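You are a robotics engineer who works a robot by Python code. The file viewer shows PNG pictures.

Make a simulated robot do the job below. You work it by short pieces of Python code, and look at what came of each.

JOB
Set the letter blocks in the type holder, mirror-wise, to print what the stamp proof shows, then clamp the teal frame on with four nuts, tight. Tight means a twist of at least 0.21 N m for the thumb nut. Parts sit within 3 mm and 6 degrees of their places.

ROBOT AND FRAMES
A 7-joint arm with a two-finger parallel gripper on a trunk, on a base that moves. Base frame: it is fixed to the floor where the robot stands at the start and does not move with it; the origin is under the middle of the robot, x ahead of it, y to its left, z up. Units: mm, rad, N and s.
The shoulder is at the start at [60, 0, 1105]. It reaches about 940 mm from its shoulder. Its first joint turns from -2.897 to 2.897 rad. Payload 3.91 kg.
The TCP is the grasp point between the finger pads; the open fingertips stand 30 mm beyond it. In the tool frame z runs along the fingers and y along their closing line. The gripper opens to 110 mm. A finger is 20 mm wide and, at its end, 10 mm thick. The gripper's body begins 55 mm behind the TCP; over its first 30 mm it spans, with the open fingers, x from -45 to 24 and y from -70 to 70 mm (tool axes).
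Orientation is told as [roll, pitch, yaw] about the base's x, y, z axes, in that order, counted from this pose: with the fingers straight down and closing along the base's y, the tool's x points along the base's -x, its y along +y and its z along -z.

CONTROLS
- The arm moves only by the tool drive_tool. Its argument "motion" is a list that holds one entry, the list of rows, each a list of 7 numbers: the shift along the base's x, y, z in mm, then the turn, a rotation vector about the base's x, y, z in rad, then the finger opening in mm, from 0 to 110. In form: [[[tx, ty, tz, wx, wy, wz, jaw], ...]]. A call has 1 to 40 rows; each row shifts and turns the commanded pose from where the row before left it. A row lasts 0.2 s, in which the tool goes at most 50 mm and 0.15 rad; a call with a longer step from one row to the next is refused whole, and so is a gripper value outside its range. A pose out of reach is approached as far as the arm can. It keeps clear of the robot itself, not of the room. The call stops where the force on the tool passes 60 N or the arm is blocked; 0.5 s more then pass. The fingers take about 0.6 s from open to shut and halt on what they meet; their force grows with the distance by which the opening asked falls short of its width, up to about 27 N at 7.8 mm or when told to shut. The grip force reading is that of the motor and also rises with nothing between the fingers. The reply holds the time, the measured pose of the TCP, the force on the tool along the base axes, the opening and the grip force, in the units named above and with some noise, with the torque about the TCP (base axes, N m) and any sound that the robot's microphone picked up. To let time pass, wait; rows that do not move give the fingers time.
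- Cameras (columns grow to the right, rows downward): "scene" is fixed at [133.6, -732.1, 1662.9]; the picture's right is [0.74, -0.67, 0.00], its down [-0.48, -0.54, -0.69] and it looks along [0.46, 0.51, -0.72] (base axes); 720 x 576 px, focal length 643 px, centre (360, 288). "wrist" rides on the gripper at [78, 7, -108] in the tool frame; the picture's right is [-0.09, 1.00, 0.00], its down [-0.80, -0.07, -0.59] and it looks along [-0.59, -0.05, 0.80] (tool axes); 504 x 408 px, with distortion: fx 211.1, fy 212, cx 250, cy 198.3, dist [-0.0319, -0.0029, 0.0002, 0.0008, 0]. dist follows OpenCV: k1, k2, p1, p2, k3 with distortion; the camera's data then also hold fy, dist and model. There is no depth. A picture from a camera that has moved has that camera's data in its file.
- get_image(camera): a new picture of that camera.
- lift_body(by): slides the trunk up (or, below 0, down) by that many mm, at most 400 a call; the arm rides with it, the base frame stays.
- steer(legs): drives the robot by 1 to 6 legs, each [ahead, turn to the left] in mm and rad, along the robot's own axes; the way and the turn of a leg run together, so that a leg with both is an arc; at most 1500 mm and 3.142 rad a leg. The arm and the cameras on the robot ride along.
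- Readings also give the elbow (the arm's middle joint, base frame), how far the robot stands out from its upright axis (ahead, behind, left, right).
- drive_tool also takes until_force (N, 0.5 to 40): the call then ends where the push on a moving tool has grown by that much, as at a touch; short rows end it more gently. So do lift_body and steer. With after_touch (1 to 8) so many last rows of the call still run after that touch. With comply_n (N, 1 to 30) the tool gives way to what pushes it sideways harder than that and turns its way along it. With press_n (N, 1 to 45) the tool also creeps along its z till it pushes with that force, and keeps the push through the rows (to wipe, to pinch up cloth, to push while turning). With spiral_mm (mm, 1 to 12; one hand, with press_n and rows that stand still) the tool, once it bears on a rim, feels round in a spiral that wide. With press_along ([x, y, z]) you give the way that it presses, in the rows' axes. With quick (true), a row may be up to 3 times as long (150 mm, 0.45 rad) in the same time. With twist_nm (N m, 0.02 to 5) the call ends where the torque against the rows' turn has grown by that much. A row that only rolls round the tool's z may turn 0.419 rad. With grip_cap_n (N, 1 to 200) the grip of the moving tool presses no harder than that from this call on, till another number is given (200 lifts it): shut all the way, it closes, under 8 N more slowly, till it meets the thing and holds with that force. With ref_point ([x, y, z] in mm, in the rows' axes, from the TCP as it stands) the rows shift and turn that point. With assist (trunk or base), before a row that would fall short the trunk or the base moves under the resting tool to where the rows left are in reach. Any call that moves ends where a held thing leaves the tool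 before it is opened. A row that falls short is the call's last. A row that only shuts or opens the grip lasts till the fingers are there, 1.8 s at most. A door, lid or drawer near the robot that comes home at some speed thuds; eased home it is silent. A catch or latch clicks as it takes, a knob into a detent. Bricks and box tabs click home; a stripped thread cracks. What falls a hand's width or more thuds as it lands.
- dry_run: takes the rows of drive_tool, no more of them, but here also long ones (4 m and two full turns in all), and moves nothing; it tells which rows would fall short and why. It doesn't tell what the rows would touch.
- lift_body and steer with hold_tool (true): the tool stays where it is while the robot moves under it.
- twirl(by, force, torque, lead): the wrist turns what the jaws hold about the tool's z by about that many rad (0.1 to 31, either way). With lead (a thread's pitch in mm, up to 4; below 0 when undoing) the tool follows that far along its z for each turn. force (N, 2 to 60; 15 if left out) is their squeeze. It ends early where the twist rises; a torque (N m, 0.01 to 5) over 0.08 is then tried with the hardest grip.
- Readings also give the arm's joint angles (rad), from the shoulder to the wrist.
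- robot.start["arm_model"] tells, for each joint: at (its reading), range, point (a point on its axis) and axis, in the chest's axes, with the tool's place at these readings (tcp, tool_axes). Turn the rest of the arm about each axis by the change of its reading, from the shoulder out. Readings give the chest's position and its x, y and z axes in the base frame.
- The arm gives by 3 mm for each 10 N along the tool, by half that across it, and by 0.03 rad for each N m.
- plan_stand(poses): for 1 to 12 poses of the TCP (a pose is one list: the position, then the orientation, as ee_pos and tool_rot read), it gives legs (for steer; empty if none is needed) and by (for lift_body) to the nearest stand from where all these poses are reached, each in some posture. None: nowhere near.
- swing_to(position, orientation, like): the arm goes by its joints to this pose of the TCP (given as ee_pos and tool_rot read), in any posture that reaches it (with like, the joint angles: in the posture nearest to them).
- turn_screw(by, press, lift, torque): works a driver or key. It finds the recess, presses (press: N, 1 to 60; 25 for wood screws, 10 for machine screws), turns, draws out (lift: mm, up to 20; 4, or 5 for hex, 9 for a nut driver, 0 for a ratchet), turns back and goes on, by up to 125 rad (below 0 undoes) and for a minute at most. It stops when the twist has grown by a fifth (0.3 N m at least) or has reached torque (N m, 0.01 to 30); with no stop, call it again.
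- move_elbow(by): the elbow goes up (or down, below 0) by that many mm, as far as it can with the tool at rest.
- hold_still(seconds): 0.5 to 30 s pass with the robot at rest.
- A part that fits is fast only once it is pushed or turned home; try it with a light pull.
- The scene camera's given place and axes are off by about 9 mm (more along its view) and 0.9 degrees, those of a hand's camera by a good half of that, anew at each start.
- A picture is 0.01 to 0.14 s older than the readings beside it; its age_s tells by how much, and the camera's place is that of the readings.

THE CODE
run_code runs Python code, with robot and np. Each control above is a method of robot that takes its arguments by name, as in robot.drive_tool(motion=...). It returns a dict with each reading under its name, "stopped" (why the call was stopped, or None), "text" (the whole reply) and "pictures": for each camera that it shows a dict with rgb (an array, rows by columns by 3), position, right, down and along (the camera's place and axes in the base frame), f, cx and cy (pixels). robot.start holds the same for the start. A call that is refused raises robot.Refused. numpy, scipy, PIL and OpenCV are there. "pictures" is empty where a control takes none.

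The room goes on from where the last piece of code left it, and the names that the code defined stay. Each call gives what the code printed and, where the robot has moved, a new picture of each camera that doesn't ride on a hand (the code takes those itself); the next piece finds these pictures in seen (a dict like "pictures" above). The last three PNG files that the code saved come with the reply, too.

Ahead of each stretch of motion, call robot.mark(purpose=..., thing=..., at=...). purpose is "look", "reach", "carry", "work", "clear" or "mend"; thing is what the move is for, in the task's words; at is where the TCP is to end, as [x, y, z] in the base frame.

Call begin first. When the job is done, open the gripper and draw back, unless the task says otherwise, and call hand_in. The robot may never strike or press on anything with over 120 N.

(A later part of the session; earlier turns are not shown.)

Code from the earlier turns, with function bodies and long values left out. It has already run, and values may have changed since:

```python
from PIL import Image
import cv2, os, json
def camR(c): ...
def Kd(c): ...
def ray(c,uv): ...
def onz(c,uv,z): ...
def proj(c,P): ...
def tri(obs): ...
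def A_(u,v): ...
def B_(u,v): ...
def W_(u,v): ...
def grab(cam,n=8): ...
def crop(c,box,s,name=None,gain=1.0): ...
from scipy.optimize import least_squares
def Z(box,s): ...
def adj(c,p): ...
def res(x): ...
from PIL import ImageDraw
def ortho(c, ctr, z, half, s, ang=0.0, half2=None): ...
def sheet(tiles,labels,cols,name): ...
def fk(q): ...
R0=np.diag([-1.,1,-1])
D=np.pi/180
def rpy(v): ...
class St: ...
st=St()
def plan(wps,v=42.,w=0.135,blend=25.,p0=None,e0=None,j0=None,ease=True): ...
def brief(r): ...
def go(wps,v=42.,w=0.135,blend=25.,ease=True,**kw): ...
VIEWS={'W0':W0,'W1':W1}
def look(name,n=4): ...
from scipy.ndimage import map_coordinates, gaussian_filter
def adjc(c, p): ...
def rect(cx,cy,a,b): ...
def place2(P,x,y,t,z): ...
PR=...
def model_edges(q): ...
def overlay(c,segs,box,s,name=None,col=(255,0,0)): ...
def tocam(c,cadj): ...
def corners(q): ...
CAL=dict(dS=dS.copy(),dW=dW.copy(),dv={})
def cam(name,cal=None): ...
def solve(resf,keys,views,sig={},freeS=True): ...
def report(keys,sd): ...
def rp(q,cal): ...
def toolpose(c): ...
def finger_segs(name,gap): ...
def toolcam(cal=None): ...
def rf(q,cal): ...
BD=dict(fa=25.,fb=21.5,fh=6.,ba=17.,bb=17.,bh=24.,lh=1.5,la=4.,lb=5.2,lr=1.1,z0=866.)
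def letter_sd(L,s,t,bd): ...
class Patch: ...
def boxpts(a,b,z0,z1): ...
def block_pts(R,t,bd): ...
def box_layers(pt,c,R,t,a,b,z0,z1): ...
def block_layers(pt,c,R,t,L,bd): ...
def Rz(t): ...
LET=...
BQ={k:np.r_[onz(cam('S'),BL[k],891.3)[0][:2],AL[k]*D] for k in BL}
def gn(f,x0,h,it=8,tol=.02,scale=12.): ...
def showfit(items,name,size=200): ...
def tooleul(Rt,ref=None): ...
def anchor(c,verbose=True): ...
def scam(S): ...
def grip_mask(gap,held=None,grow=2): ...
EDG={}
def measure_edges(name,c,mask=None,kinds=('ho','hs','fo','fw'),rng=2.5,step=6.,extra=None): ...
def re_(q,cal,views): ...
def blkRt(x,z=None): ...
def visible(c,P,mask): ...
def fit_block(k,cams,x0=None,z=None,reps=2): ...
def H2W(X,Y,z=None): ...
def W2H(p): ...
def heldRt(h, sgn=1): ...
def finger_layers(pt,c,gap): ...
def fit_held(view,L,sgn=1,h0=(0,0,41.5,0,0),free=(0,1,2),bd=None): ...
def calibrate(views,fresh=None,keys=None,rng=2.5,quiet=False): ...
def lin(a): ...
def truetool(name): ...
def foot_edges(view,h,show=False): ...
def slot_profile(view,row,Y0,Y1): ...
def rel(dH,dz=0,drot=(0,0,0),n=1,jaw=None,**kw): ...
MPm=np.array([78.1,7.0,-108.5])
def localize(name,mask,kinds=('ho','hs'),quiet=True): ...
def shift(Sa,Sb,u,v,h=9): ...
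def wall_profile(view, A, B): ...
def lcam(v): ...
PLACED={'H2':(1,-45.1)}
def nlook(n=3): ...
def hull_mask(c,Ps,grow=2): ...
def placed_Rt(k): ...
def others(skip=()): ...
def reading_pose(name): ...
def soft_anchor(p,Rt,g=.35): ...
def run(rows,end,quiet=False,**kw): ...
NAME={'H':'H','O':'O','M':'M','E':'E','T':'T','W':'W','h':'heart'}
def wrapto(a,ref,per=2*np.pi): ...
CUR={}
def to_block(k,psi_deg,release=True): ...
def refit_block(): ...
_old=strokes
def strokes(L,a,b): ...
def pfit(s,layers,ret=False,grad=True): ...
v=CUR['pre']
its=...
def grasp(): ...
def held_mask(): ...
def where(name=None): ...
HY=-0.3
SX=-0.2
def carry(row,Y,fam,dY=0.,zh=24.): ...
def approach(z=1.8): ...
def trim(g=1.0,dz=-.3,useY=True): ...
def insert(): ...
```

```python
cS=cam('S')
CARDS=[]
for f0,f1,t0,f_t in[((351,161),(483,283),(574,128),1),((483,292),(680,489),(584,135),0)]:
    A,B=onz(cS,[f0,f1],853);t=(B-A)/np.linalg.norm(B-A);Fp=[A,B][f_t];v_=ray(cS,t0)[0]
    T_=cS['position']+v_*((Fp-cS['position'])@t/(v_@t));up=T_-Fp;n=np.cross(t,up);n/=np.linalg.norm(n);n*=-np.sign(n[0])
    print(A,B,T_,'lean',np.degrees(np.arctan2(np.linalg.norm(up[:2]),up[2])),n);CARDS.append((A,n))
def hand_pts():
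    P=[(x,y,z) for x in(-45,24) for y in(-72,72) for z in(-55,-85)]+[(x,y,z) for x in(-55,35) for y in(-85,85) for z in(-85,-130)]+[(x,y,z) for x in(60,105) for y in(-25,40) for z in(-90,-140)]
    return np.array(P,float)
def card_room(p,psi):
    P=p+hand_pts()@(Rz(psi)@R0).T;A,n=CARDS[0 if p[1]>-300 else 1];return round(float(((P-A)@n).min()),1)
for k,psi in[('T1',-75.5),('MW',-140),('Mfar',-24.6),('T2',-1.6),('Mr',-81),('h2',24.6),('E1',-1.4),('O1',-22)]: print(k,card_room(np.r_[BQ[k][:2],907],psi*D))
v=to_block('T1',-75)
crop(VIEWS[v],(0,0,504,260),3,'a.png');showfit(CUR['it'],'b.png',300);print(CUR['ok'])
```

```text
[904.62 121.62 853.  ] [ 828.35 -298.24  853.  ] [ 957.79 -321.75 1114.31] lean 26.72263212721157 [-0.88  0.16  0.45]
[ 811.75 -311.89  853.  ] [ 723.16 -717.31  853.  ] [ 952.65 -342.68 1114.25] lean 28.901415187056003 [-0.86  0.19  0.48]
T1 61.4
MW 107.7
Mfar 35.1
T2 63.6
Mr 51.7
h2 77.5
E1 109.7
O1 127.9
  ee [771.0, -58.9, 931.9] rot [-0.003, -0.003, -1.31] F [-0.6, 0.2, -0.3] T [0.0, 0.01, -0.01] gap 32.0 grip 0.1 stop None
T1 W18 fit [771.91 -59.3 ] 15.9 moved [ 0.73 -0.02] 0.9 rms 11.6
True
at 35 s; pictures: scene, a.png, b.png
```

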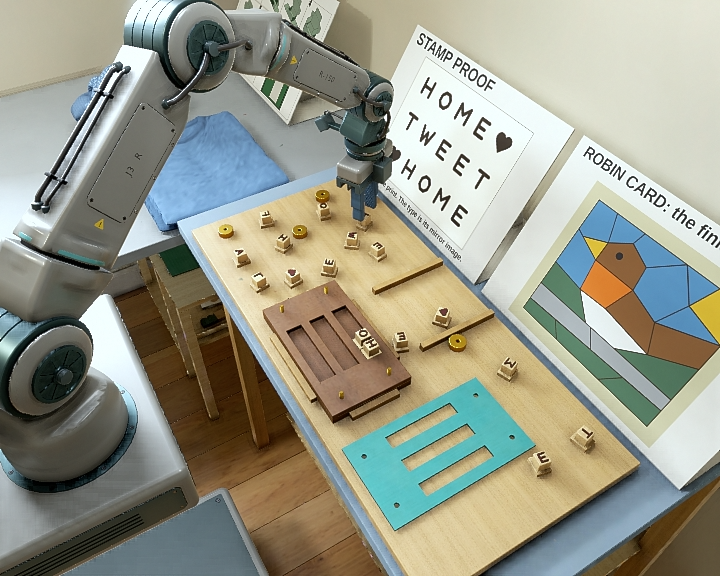

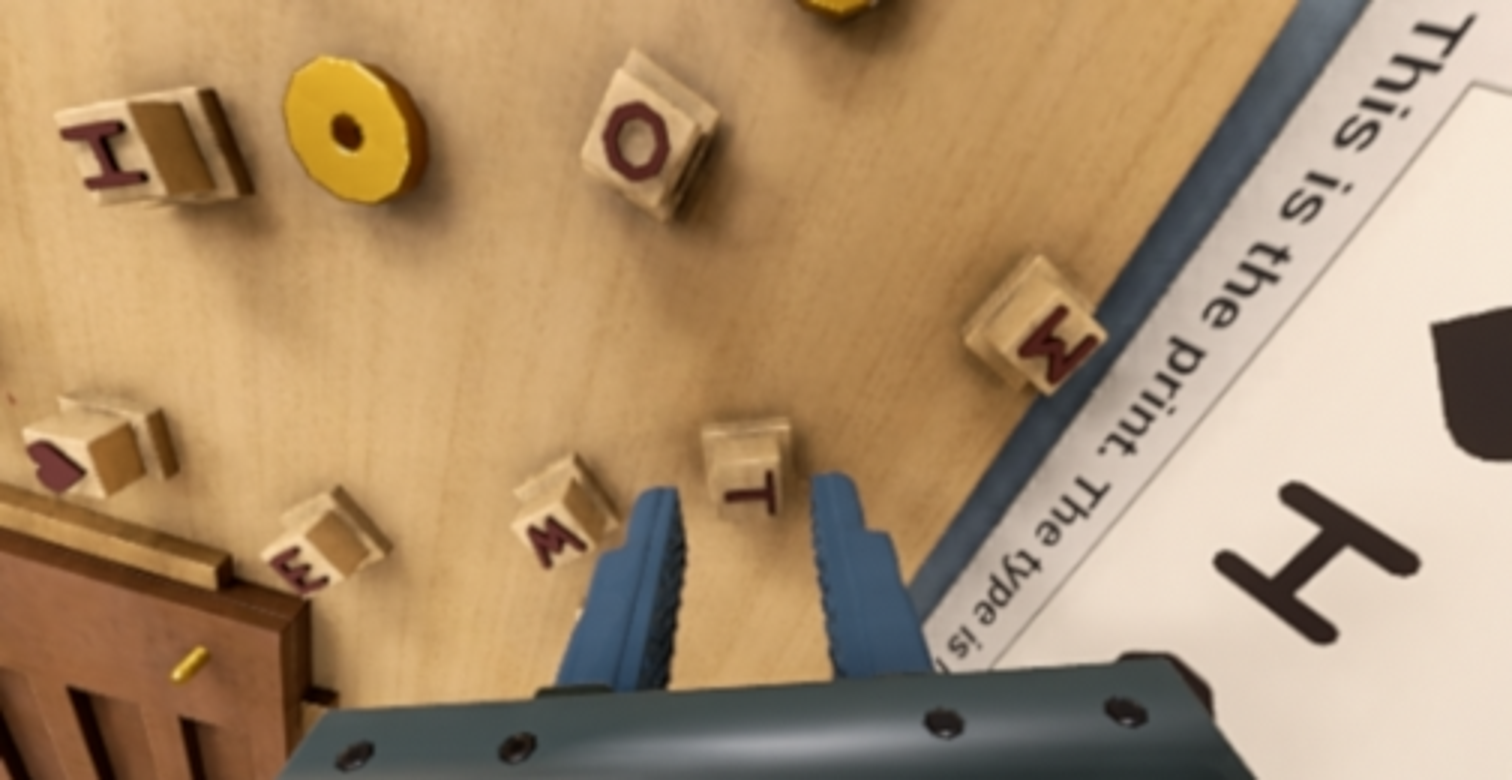

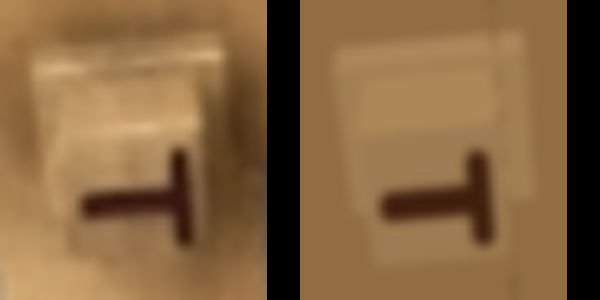

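```python
def refresh(v,ks):
    for k in ks:
        if visible(cam(v),block_pts(*blkRt(BQ[k]),BD),grip_mask(32)):
            x,e,it=fit_block(k,[(cam(v),None)]);print(' refresh',k,(x-BQ[k])[:2],round((x-BQ[k])[2]/D,1),round(e,1))
            if np.linalg.norm((x-BQ[k])[:2])<4 and abs((x-BQ[k])[2])<5*D: BQ[k]=(BQ[k]+x)/2
refresh(CUR['pre'],['Mfar','O1','H1','h1','MW'])
def set_block(row,Y,fam,dY):
    assert CUR['ok']
    grasp();carry(row,Y,fam,dY);approach()
    for i in range(3):
        if abs(CUR['err'][0])<=.35 and abs(CUR['err'][1])<.9: break
        trim()
    if abs(CUR['err'][0])<=.4: print('IN' if insert() else 'NOT IN',PLACED)
    crop(VIEWS[CUR['v']],(150,80,350,230),6,'a.png')
set_block(0,-44.6,'A',1.4)
```

```text
refresh Mfar [1.09 0.14] -1.1 13.0
 refresh O1 [ 0.65 -0.11] -0.2 14.9
 refresh H1 [ 0.77 -0.3 ] 1.1 16.0
 refresh h1 [0.88 0.31] -0.2 13.8
  ee [771.8, -58.0, 907.9] rot [0.0, 0.002, -1.301] F [0.0, 0.1, 0.2] T [0.02, 0.0, 0.03] gap 16.9 grip 24.1 stop None
 held [-0.66  0.02 41.85] 11.8 ([np.float64(-12.842491463005546), np.float64(12.239632047884607)], np.float64(-0.9599370097278239))
  ee [528.1, -279.3, 950.7] rot [0.001, 0.001, -1.788] F [-0.5, -0.1, 0.1] T [0.02, -0.02, 0.02] gap 16.9 grip 23.7 stop None
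  W20 (203, 0.55) block [  0.33 -43.34  23.33] to go [-0.53  0.14] turn [-0.01  0.03  0.09]
  ee [530.1, -279.6, 930.6] rot [0.001, 0.001, -1.788] F [-0.3, -0.1, -0.8] T [-0.03, 0.02, 0.01] gap 16.9 grip 24.1 stop None
  W21 (207, 0.56) block [  0.69 -43.09   2.87] to go [-0.89 -0.11] turn [-0.01 -0.    0.07]
  W22 (210, 0.57) block [ -0.25 -42.61   2.95] to go [ 0.05 -0.59] turn [-0.08  0.02  0.09]
  ee [527.4, -280.3, 919.3] rot [0.001, 0.003, -1.788] F [-0.4, -0.3, 2.0] T [0.0, -0.02, -0.02] gap 16.9 grip 24.4 stop None
  W23 (209, 0.59) block [ -0.55 -44.69  -8.8 ] to go [0.35 1.49] turn [-0.1  -0.02  0.12]
IN {'H2': (1, -45.1), 'O2': (1, -22.32), 'T1': (0, -44.69)}
at 42 s; pictures: scene, a.png
```

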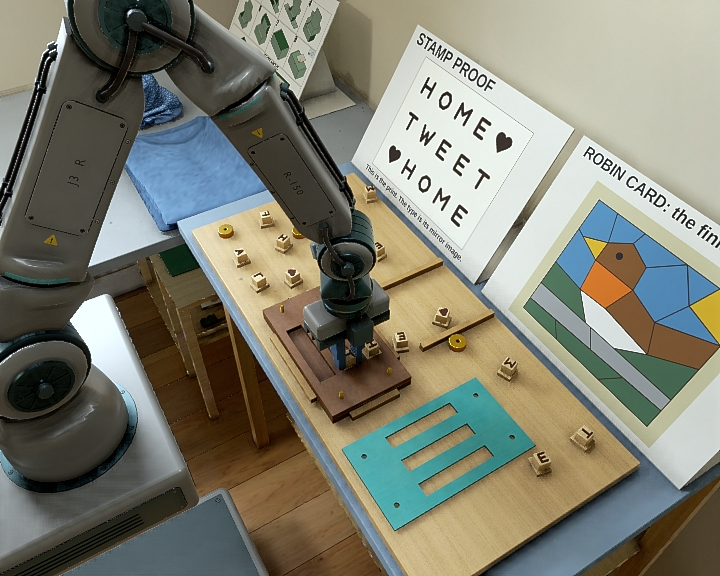

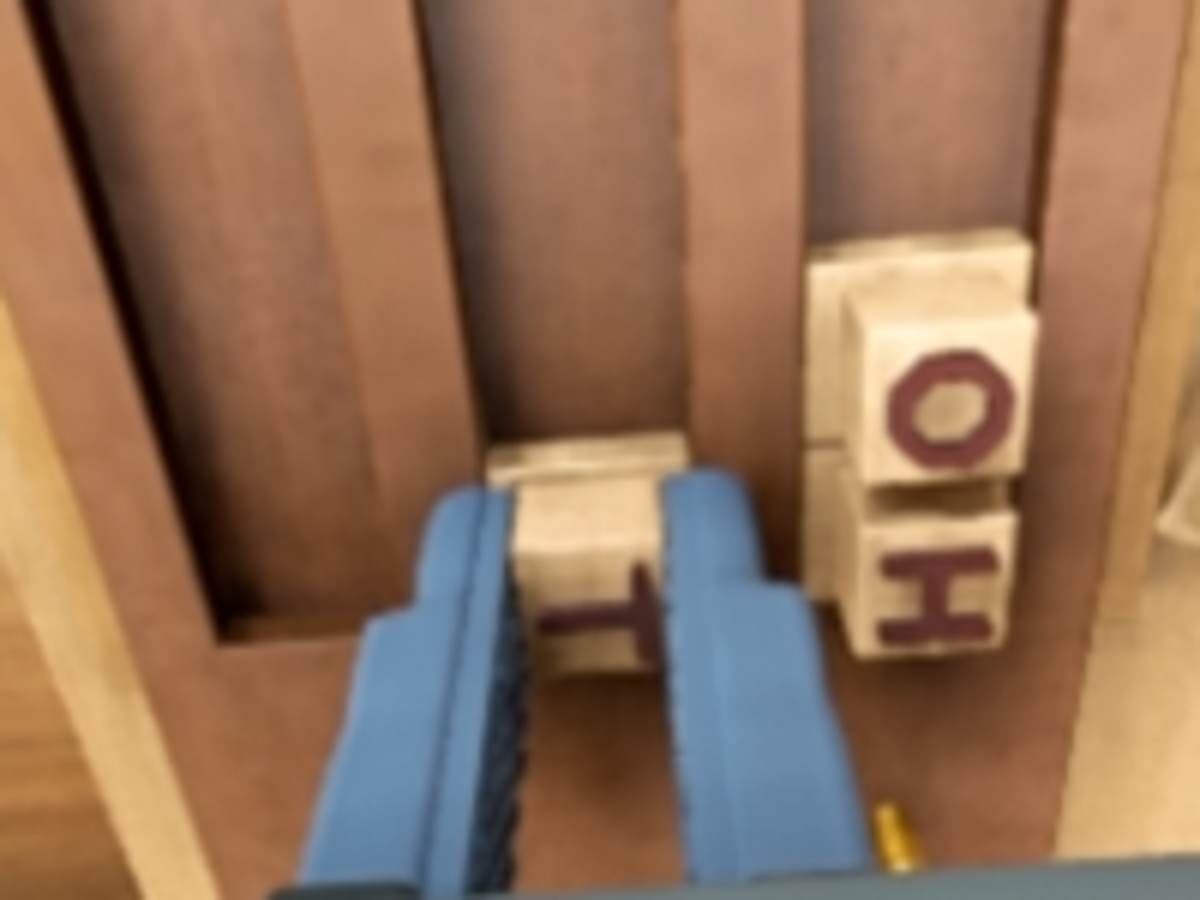

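```python
v=CUR['v'];c=cam(v)
img=lin(c['rgb']).mean(2);ys=np.arange(-60,-5,.25)
P=np.array([[H2W(PR['sp']+x,y,PR['hz']-.1) for x in np.linspace(-12,-10,5)] for y in ys]);u=proj(c,P.reshape(-1,3)).astype(np.float32).reshape(*P.shape[:2],2)
pf=cv2.remap(img,u[...,0],u[...,1],cv2.INTER_CUBIC).mean(1)
print([(float(y),int(p_)) for y,p_ in zip(ys[::2],pf[::2]) if y<-52 or -37<y<-30 or y>-15])
def fit_placed(k,c,mask=None):
    row,Y=PLACED[k];x0=np.r_[H2W(row*PR['sp'],Y)[:2],PR['ht']]
    x,e,it=fit_block(k,[(c,mask)],x0,z=PR['hz']-8);h=W2H(np.r_[x[:2],0]);return np.r_[h[0]-row*PR['sp'],h[1],(x[2]-PR['ht'])/D],e,it
for k in['H2','O2']:
    for vv in['W21','W23']: print(k,vv,fit_placed(k,cam(vv),grip_mask(17))[:2])
t=ortho(c,H2W(30,-33),PR['hz'],30,14,PR['ht'],35);Image.fromarray(np.clip(t,0,255).astype(np.uint8)).save('a.png')
```

```text
[(-60.0, 13), (-59.5, 12), (-59.0, 11), (-58.5, 10), (-58.0, 8), (-57.5, 8), (-57.0, 8), (-56.5, 11), (-56.0, 19), (-55.5, 29), (-55.0, 37), (-54.5, 41), (-54.0, 43), (-53.5, 43), (-53.0, 44), (-52.5, 45), (-36.5, 75), (-36.0, 79), (-35.5, 83), (-35.0, 85), (-34.5, 75), (-34.0, 54), (-33.5, 44), (-33.0, 51), (-32.5, 69), (-32.0, 86), (-31.5, 92), (-31.0, 94), (-30.5, 94), (-14.5, 165), (-14.0, 167), (-13.5, 170), (-13.0, 178), (-12.5, 192), (-12.0, 193), (-11.5, 145), (-11.0, 76), (-10.5, 52), (-10.0, 46), (-9.5, 38), (-9.0, 22), (-8.5, 17), (-8.0, 17), (-7.5, 20), (-7.0, 22), (-6.5, 23), (-6.0, 24), (-5.5, 24)]
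H2 W21 (array([ -0.36, -44.74,  -0.37]), 24.451883095383256)
H2 W23 (array([ -0.43, -44.75,   0.22]), 24.938984907782192)
O2 W21 (array([ -0.41, -21.78,   0.45]), 15.407012659262708)
O2 W23 (array([ -0.53, -21.77,   0.27]), 16.344557938642385)
at 42 s; pictures: a.png
```

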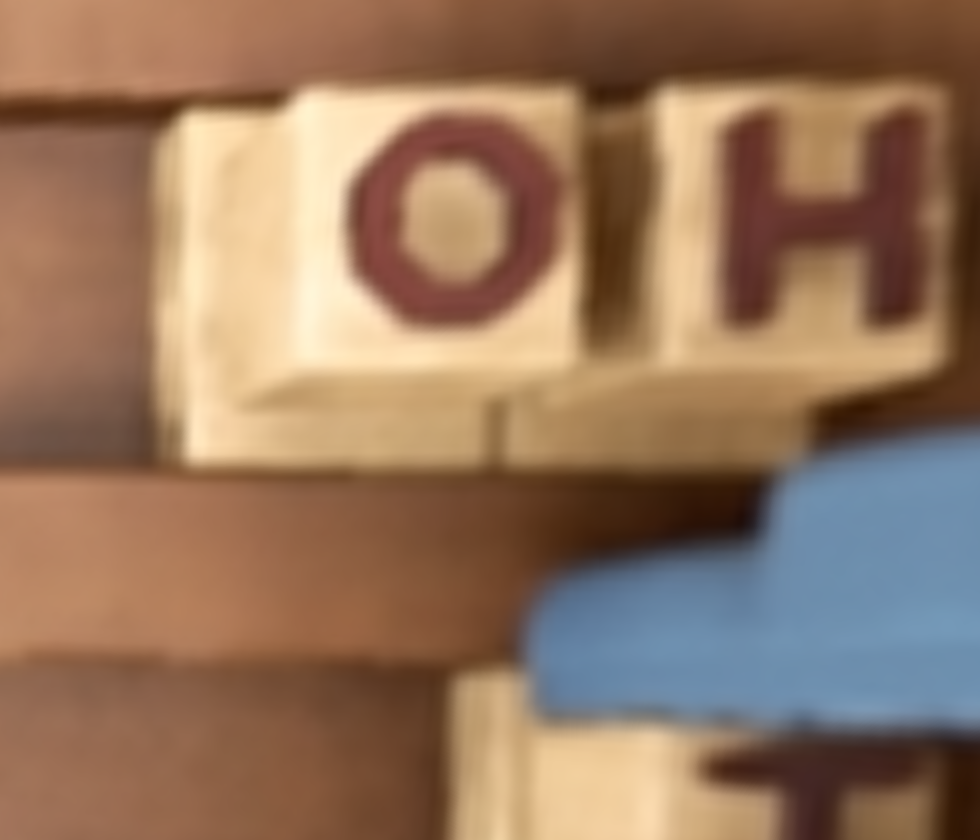

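```python
BD['fb']=21.6;PLACED['H2']=(1,-44.85);PLACED['O2']=(1,-22.2)
v=to_block('MW',-140)
crop(VIEWS[v],(0,0,504,260),3,'b.png');print(CUR['ok'],CUR['sgn'])
if CUR['ok']:
    refresh(v,['E1','E2']);set_block(0,-23.0,'A',1.6)
```

```text
ee [719.0, -85.4, 933.0] rot [-0.001, 0.004, -2.433] F [0.1, 0.1, 0.1] T [0.01, 0.02, 0.0] gap 32.1 grip 0.1 stop None
MW W24 fit [718.8  -82.54] -51.6 moved [-0.22  1.13] -2.0 rms 16.7
True 1
  ee [718.6, -81.1, 908.1] rot [-0.002, 0.002, -2.458] F [1.2, -0.4, -0.2] T [-0.01, -0.03, -0.01] gap 17.0 grip 24.6 stop None
 held [-0.47 -0.25 42.  ] 14.8 ([np.float64(-14.06471106622978), np.float64(13.101074821840614)], np.float64(-1.793184892971258))
  ee [534.1, -258.6, 951.7] rot [0.002, -0.001, -1.785] F [0.4, -0.4, 0.0] T [0.03, 0.01, 0.0] gap 17.0 grip 24.0 stop None
  W26 (175, 0.45) block [  1.35 -21.71  24.33] to go [-1.55  0.31] turn [-0.12  0.19 -0.1 ]
  ee [532.3, -257.3, 927.9] rot [0.002, -0.001, -1.787] F [-0.1, -0.1, -0.2] T [0.03, 0.0, 0.0] gap 17.0 grip 23.7 stop None
  W27 (181, 0.53) block [ -0.79 -21.41   0.96] to go [0.59 0.01] turn [-0.05  0.24  0.04]
  W28 (182, 0.53) block [ -0.62 -21.5    0.9 ] to go [0.42 0.1 ] turn [-0.05  0.24  0.04]
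  W29 (182, 0.54) block [  0.41 -21.95   0.83] to go [-0.61  0.55] turn [-0.09  0.18  0.01]
  W30 (182, 0.57) block [ -0.57 -21.41   0.71] to go [0.37 0.01] turn [-0.13  0.18  0.04]
  ee [533.2, -259.2, 918.8] rot [0.002, -0.001, -1.787] F [-0.5, 0.8, 0.8] T [0.04, 0.04, 0.0] gap 17.0 grip 24.5 stop None
  W31 (188, 0.56) block [  0.03 -22.73  -8.51] to go [-0.23  1.33] turn [-0.06  0.19  0.01]
IN {'H2': (1, -44.85), 'O2': (1, -22.2), 'T1': (0, -44.69), 'MW': (0, -22.73)}
at 53 s; pictures: scene, b.png, a.png
```

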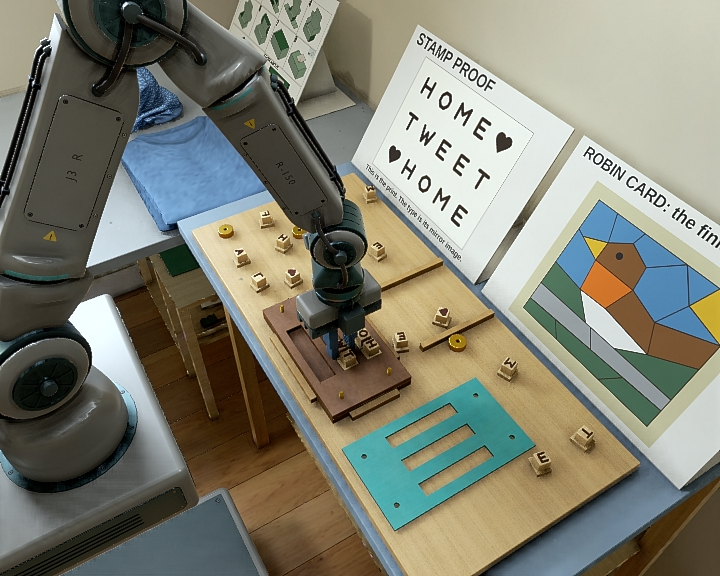

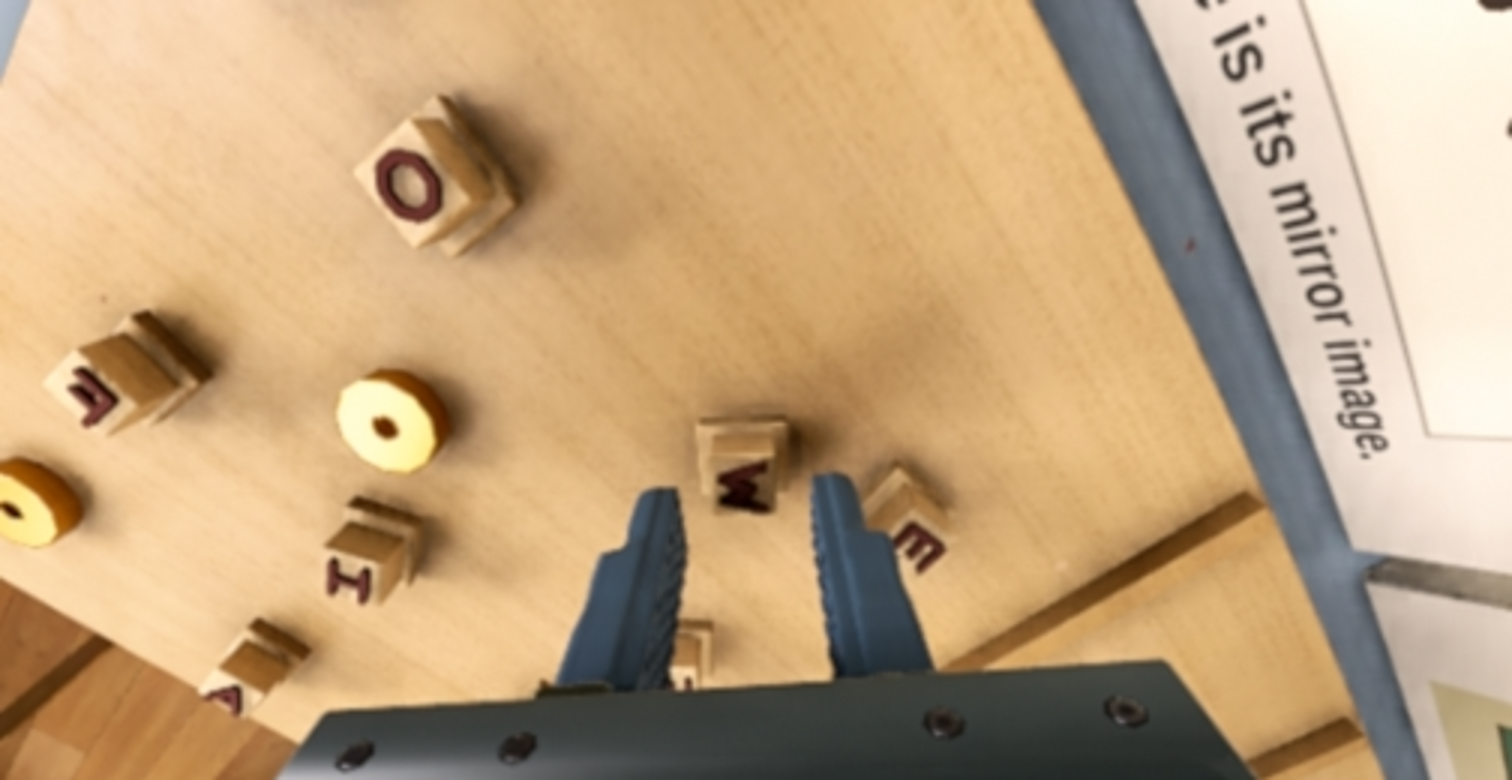

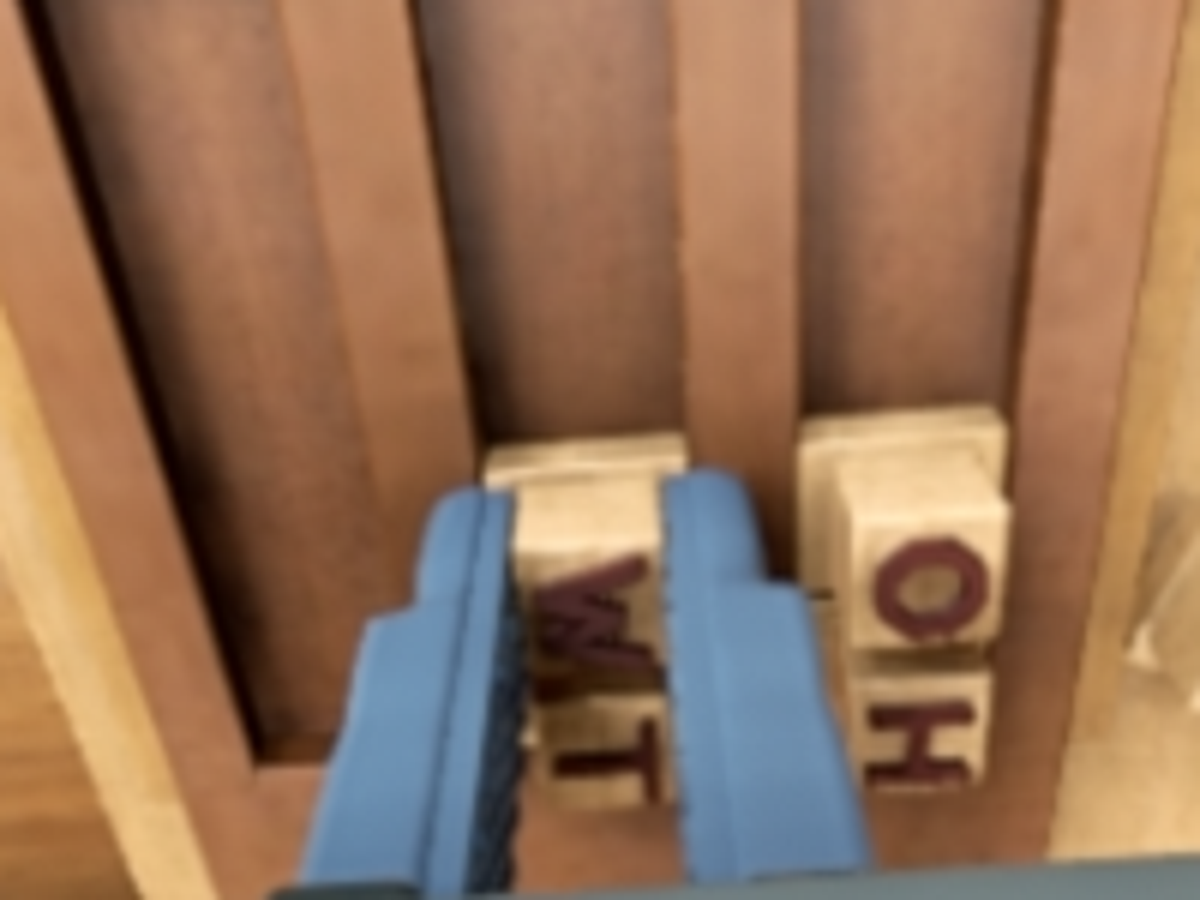

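```python
def set_block(row,Y,fam,dY,stop=False):
    assert CUR['ok']
    grasp();carry(row,Y,fam,dY);approach()
    if not stop: finish()
    crop(VIEWS[CUR['v']],(150,80,350,230),6,'a.png')
def finish(tolY=.9):
    for i in range(3):
        if abs(CUR['err'][0])<=.5 and abs(CUR['err'][1])<tolY: break
        trim(g=.85)
    if abs(CUR['err'][0])<=.55: print('IN' if insert() else 'NOT IN',PLACED)
def insert():
    b=CUR['b'];ex=np.clip(.7*CUR['err'][0],-.35,.35);dy=CUR['Y']-b[1];M=Rz(PR['ht'])
    if CUR['Y']==CUR['Yin']: dy=0
    n1=int(np.ceil((b[2]+3.0)/2.2));s1=(b[2]+3.0)/n1
    steps=[(ex if i==0 else 0,0,-s1) for i in range(n1)]+[(0,dy/2,-1.8),(0,dy/2,-1.8),(0,0,-1.3),(0,0,-1.1)]
    rows=[[*map(float,M@s),0,0,0,8] for s in steps]
    r=run(rows,np.r_[st.p+np.array(rows)[:,:3].sum(0),st.e],until_force=4)
    where();CUR['in']=CUR['b'][2]<-6.8
    if CUR['in']: PLACED[CUR['k']]=(CUR['row'],round(float(CUR['b'][1]),2))
    return CUR['in']
v=to_block('h1',-95)
crop(VIEWS[v],(0,0,504,260),3,'b.png');print(CUR['ok'],CUR['sgn'])
if CUR['ok']: set_block(-1,-44.8,'B',1.6,stop=True)
```

```text
ee [584.7, -81.5, 933.2] rot [-0.001, 0.002, -1.661] F [0.4, 0.3, -0.1] T [0.02, -0.04, 0.0] gap 30.9 grip 0.0 stop None
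h1 W32 fit [583.41 -82.58] 177.9 moved [-0.75  0.76] 3.0 rms 15.2
True -1
  ee [584.5, -82.7, 906.3] rot [-0.004, 0.002, -1.633] F [0.1, -0.5, -0.2] T [-0.02, 0.01, 0.02] gap 16.8 grip 25.0 stop None
 held [-0.04  0.08 41.47] 16.7 ([np.float64(-13.118737873343136), np.float64(11.946861363460465)], np.float64(-0.8842923911504137))
  ee [488.3, -272.3, 952.0] rot [0.0, -0.003, 1.359] F [-0.5, -0.2, 0.2] T [0.0, 0.03, 0.0] gap 16.8 grip 24.7 stop None
  W34 (61, 0.62) block [-39.34 -45.46  24.19] to go [-0.73  2.26] turn [-0.05  0.06 -0.19]
  ee [489.0, -270.7, 928.3] rot [0.001, -0.002, 1.352] F [0.0, 0.1, 0.0] T [0.0, 0.0, 0.01] gap 16.8 grip 25.2 stop None
  W35 (33, 0.48) block [-40.37 -41.39   1.34] to go [ 0.3  -1.81] turn [-0.06  0.04  0.31]
at 64 s; pictures: scene, b.png, a.png
```

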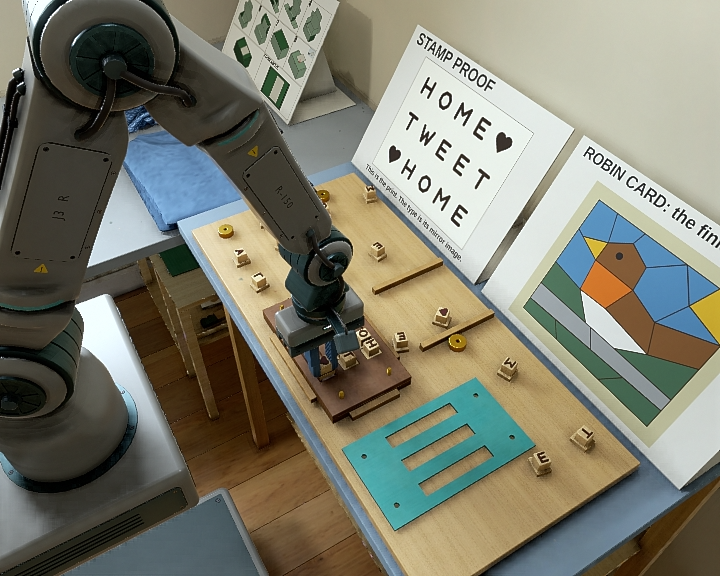

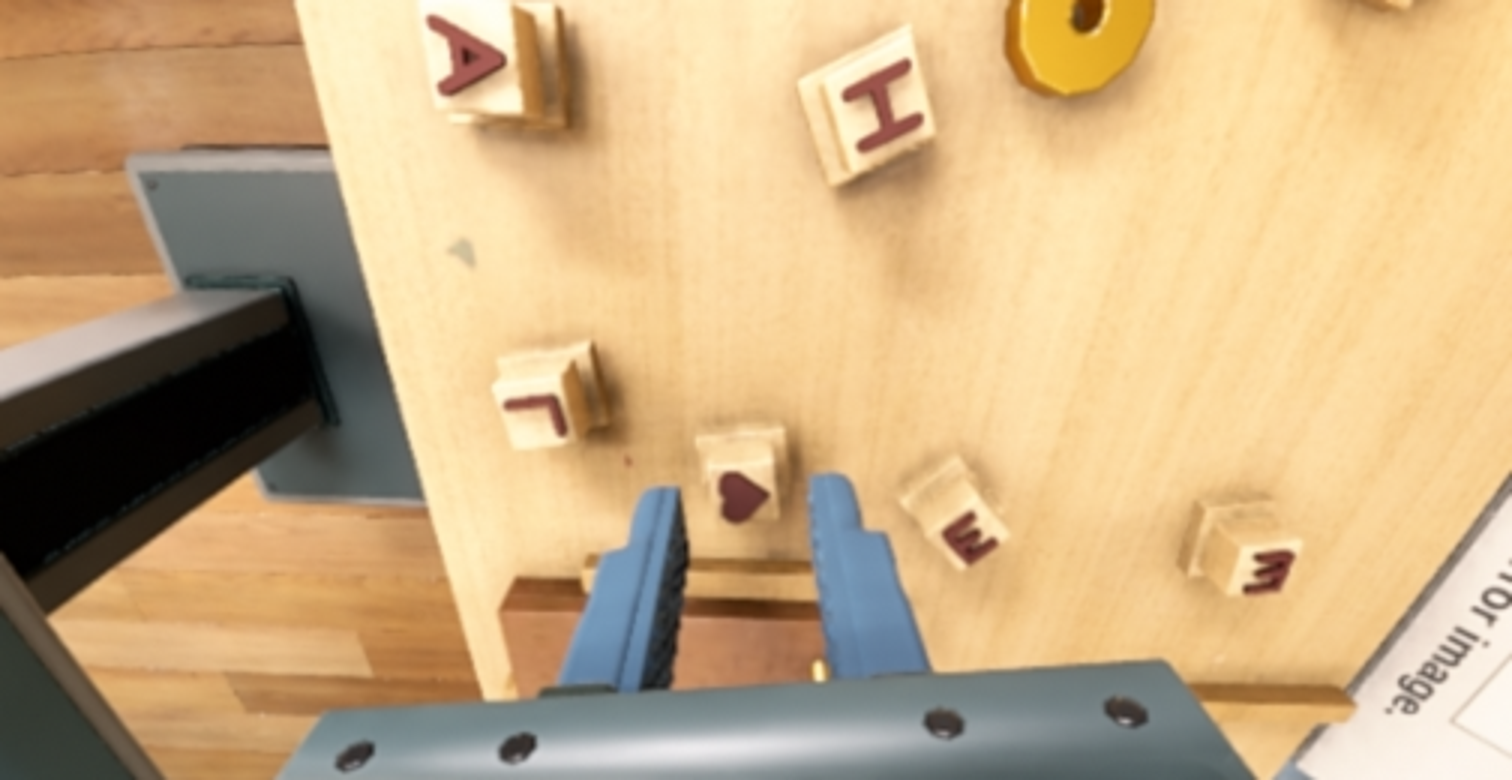

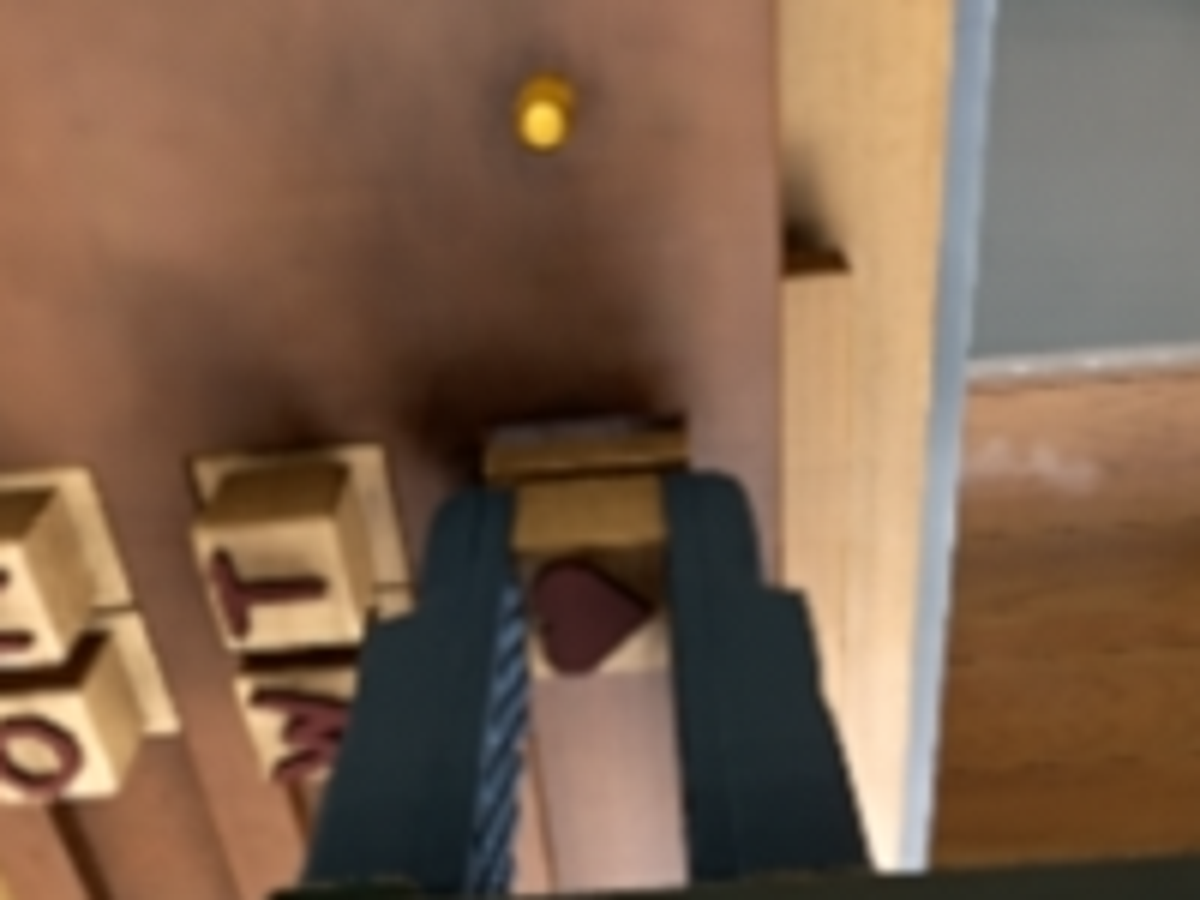

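```python
v=CUR['v'];c=cam(v)
im=overlay(c,model_edges(PR),(0,0,400,240),3.6);d=ImageDraw.Draw(im)
for m in EDG[v]: x_,y_=(m[2:4]+.5)*3.6;d.ellipse([x_-2,y_-2,x_+2,y_+2],fill=(0,255,0))
im.save('a.png')
overlay(c,model_edges(PR),(215,135,285,175),18,'b.png')
```

```text
at 64 s; pictures: a.png, b.png
```

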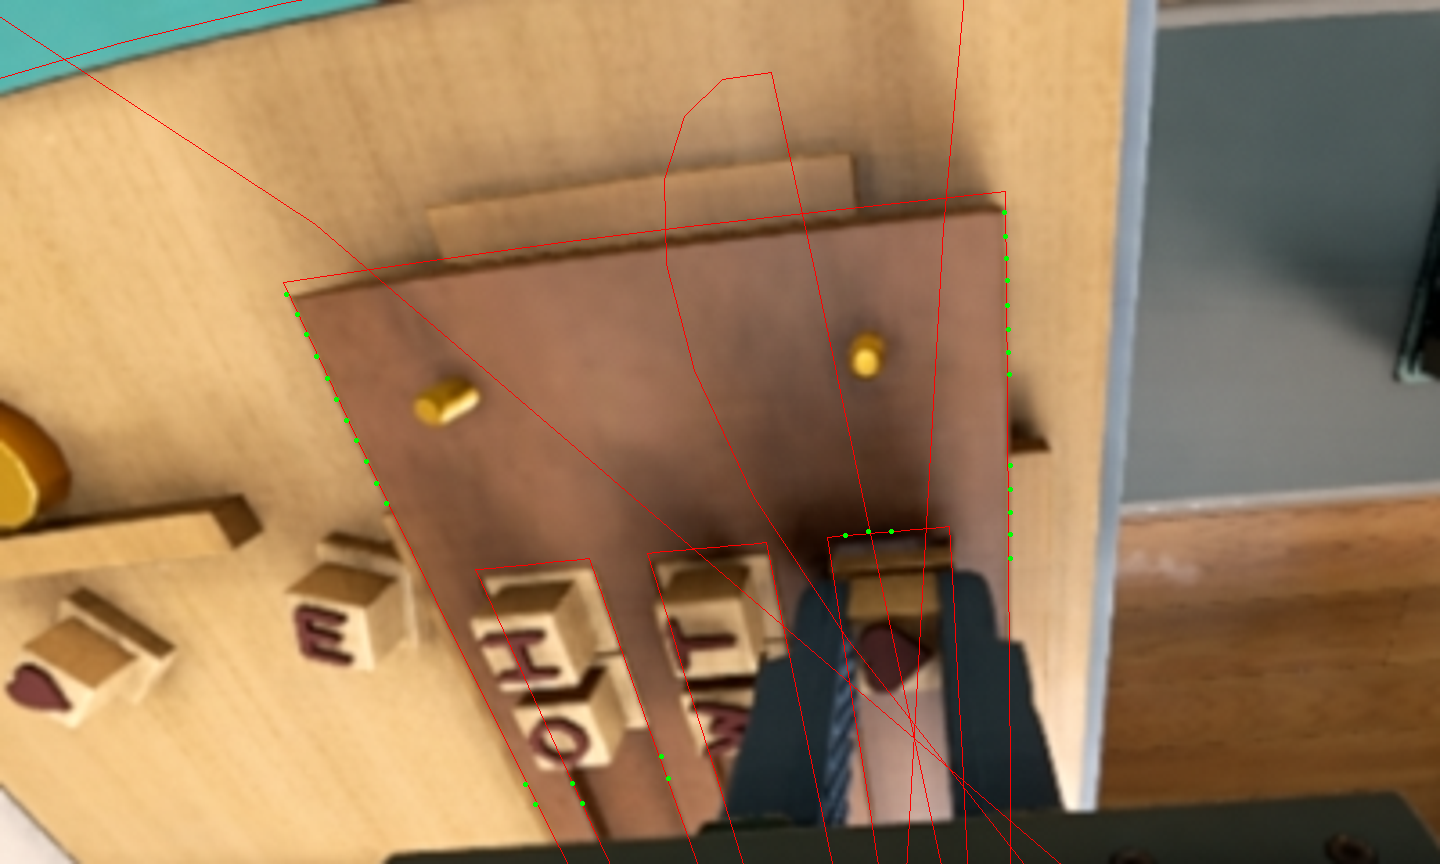

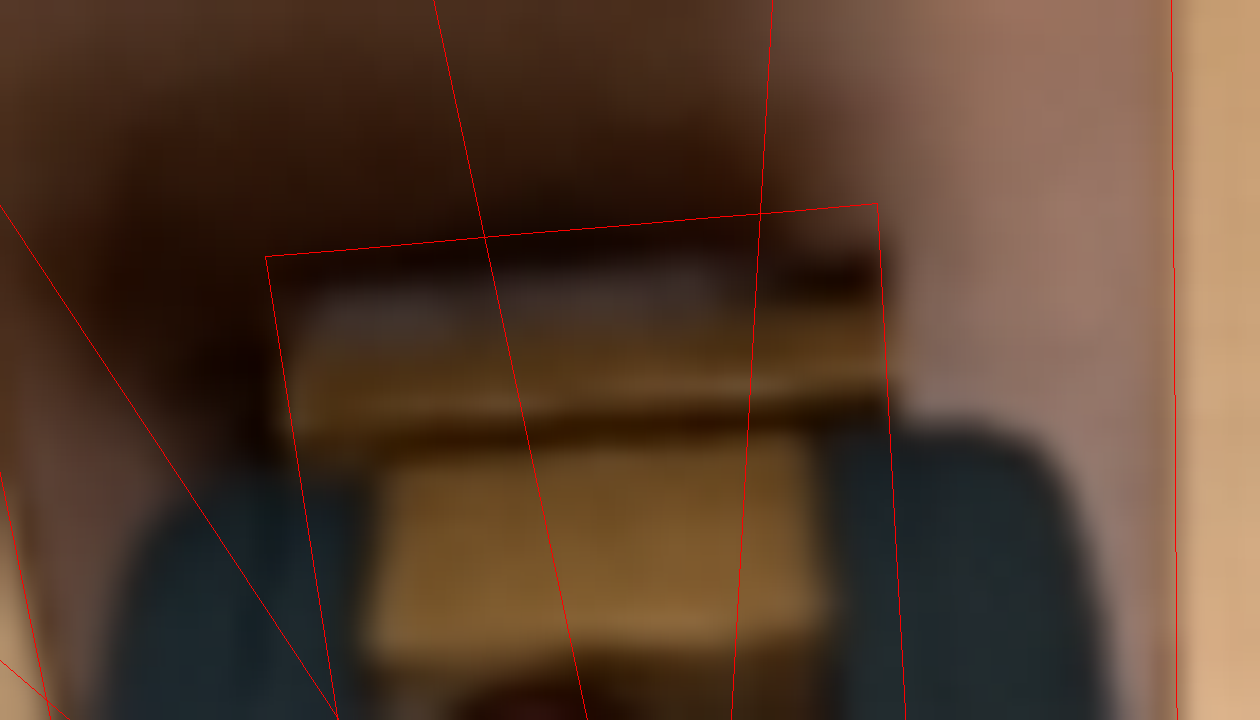

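```python
PR.update(ux=39.9,uy=94.6,ur=2.6,uh=12.)
STUDS=[(sx,sy) for sx in(-1,1) for sy in(-1,1)]
_t=np.linspace(0,2*np.pi,24,endpoint=False)
def stud_pts(q,s):
    c_=np.c_[s[0]*q['ux']+q['ur']*np.cos(_t),s[1]*q['uy']+q['ur']*np.sin(_t)]
    return np.r_[place2(c_,q['hx'],q['hy'],q['ht'],q['hz']),place2(c_,q['hx'],q['hy'],q['ht'],q['hz']+q['uh'])]
def poly_mom(u):
    o=u.mean(0);i=cv2.convexHull(((u-o)*100).astype(np.float32),returnPoints=False).ravel();p=u[i]-o;n=np.roll(p,-1,0)
    cr=p[:,0]*n[:,1]-n[:,0]*p[:,1];A=cr.sum()/2;cc=((p+n)*cr[:,None]).sum(0)/6/A
    return cc+o,abs(A)
SOB={}
def measure_studs(name,mask=None,show=None):
    c=cam(name);img=np.asarray(c['rgb'],np.float32);H_,W_2=img.shape[:2];out=[]
    for s in STUDS:
        P=stud_pts(PR,s);q=(P-c['position'])@camR(c).T
        if q[:,2].min()<20 or (np.hypot(q[:,0],q[:,1])/q[:,2]).max()>1.6: continue
        u=proj(c,P);lo=np.floor(u.min(0)-7).astype(int);hi=np.ceil(u.max(0)+8).astype(int)
        if lo.min()<-4 or hi[0]>W_2+4 or hi[1]>H_+4: continue
        lo=np.maximum(lo,0)
        if mask is not None and mask[lo[1]+4:hi[1]-4,lo[0]+4:hi[0]-4].any(): continue
        p_=cv2.resize(img[lo[1]:hi[1],lo[0]:hi[0]],None,fx=4,fy=4,interpolation=cv2.INTER_CUBIC)
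        bg=np.median(p_.reshape(-1,3),0);y=(p_[...,1]-p_[...,2])/(p_.sum(2)+20);yb=np.median(y)
        m=((y>yb+.085)|(p_[...,1]>max(bg[1]*1.5,bg[1]+60))).astype(np.uint8)
        n,lab,stt,cen=cv2.connectedComponentsWithStats(m);c0,A0=poly_mom(u)
        if n<2: continue
        cs_=(cen[1:]+.5)/4-.5+lo;j=np.argmin(np.linalg.norm(cs_-c0,axis=1)+50*(stt[1:,4]/16<.3*A0))+1
        yy,xx=np.nonzero(lab==j);cc,A=poly_mom((np.c_[xx,yy]+.5)/4-.5+lo)
        if .6<A/A0<1.7: out.append((s,cc,A))
        if show is not None: t=p_.copy();t[(cv2.dilate((lab==j).astype(np.uint8),np.ones((3,3)))>0)&(lab!=j)]=(0,0,255);show.append(cv2.resize(t,(200,200)))
    SOB[name]=out;return out
def rs(q,cal,views,area=False):
    out=[np.zeros(0)]
    for v in views:
        c=cam(v,cal)
        for s,cc,A in SOB.get(v,[]):
            c0,A0=poly_mom(proj(c,stud_pts(q,s)));out.append((c0-cc)/.25)
            if area: out.append([(np.sqrt(A0)-np.sqrt(A))/.4])
    return np.concatenate(out)
sv=['W2','W3','W4','W6','W7','W14','W20','W26','W27'];T=[]
for v in sv: measure_studs(v,VIEWS[v].get('mask',grip_mask(VIEWS[v]['r']['finger_gap'])),T)
print({v:len(SOB[v]) for v in sv})
ks=['ux','uy','ur','uh']
o=least_squares(lambda x:rs({**PR,**dict(zip(ks,x))},CAL,sv,True),[PR[k] for k in ks],diff_step=1e-3);PR.update(zip(ks,o.x));print(o.x,np.sqrt(np.mean(o.fun**2)))
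for v in['W34','W35']: measure_studs(v,VIEWS[v]['mask'],T)
sheet(T,['']*len(T),8,'a.png')
def localize(name,mask,kinds=('ho','hs'),quiet=True):
    V=VIEWS[name];V['mask']=mask
    Rt=rpy(V['r']['tool_rot']).as_matrix()@R0
    d=camR(V)@(np.array(V['r']['ee_pos'])+Rt@MPm-V['position']);m0=np.r_[d/2,0,0,0]
    best=None
    for start in(m0,np.r_[d,0,0,0],np.zeros(6)):
        CAL['dv'][name]=start.copy();measure_studs(name,mask);ns=len(SOB[name])
        for rng in((0,3,1.5,1.5) if ns>=2 else (5,3,1.5)):
            if rng: measure_edges(name,cam(name),mask,kinds=kinds,rng=rng)
            def f(x):
                cal=dict(CAL);cal['dv']={**CAL['dv'],name:x}
                return np.r_[re_(PR,cal,[name]) if rng and len(EDG[name]) else [],rs(PR,cal,[name])*.7,(x-m0)/np.r_[[.8]*3,[.002]*3]]
            o=least_squares(f,CAL['dv'][name]+1e-4,x_scale=[1,1,1,.005,.005,.005],diff_step=None);CAL['dv'][name]=o.x
        rms=np.sqrt(np.mean(o.fun**2));sc_=len(EDG[name])/rms
        if best is None or sc_>best[0]: best=(sc_,o.x,EDG[name],rms)
        if rms<.6 and len(EDG[name])>100: break
    CAL['dv'][name]=best[1];EDG[name]=best[2];V['loc']=(len(best[2]),ns,round(float(best[3]),2))
    if not quiet: print(name,V['loc'],best[1][:3]-m0[:3],best[1][3:]/D,rs(PR,CAL,[name])*.25)
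    return truetool(name)
where('W34');where('W35');print(rs(PR,CAL,['W35'])*.25)
v='W35';im=overlay(cam(v),model_edges(PR)[:16],(50,30,330,240),5);im.save('b.png')
```

```text
{'W2': 3, 'W3': 3, 'W4': 1, 'W6': 0, 'W7': 0, 'W14': 0, 'W20': 0, 'W26': 0, 'W27': 0}
[39.88 94.82  2.82 13.32] 0.6057024391254341
  W34 (59, 2, 0.61) block [-39.36 -45.46  24.18] to go [-0.71  2.26] turn [-0.04  0.06 -0.2 ]
  W35 (59, 2, 0.6) block [-40.36 -44.     1.26] to go [0.29 0.8 ] turn [-0.06 -0.06  0.31]
[-0.03  0.04  0.12  0.18]
at 64 s; pictures: a.png, b.png
```

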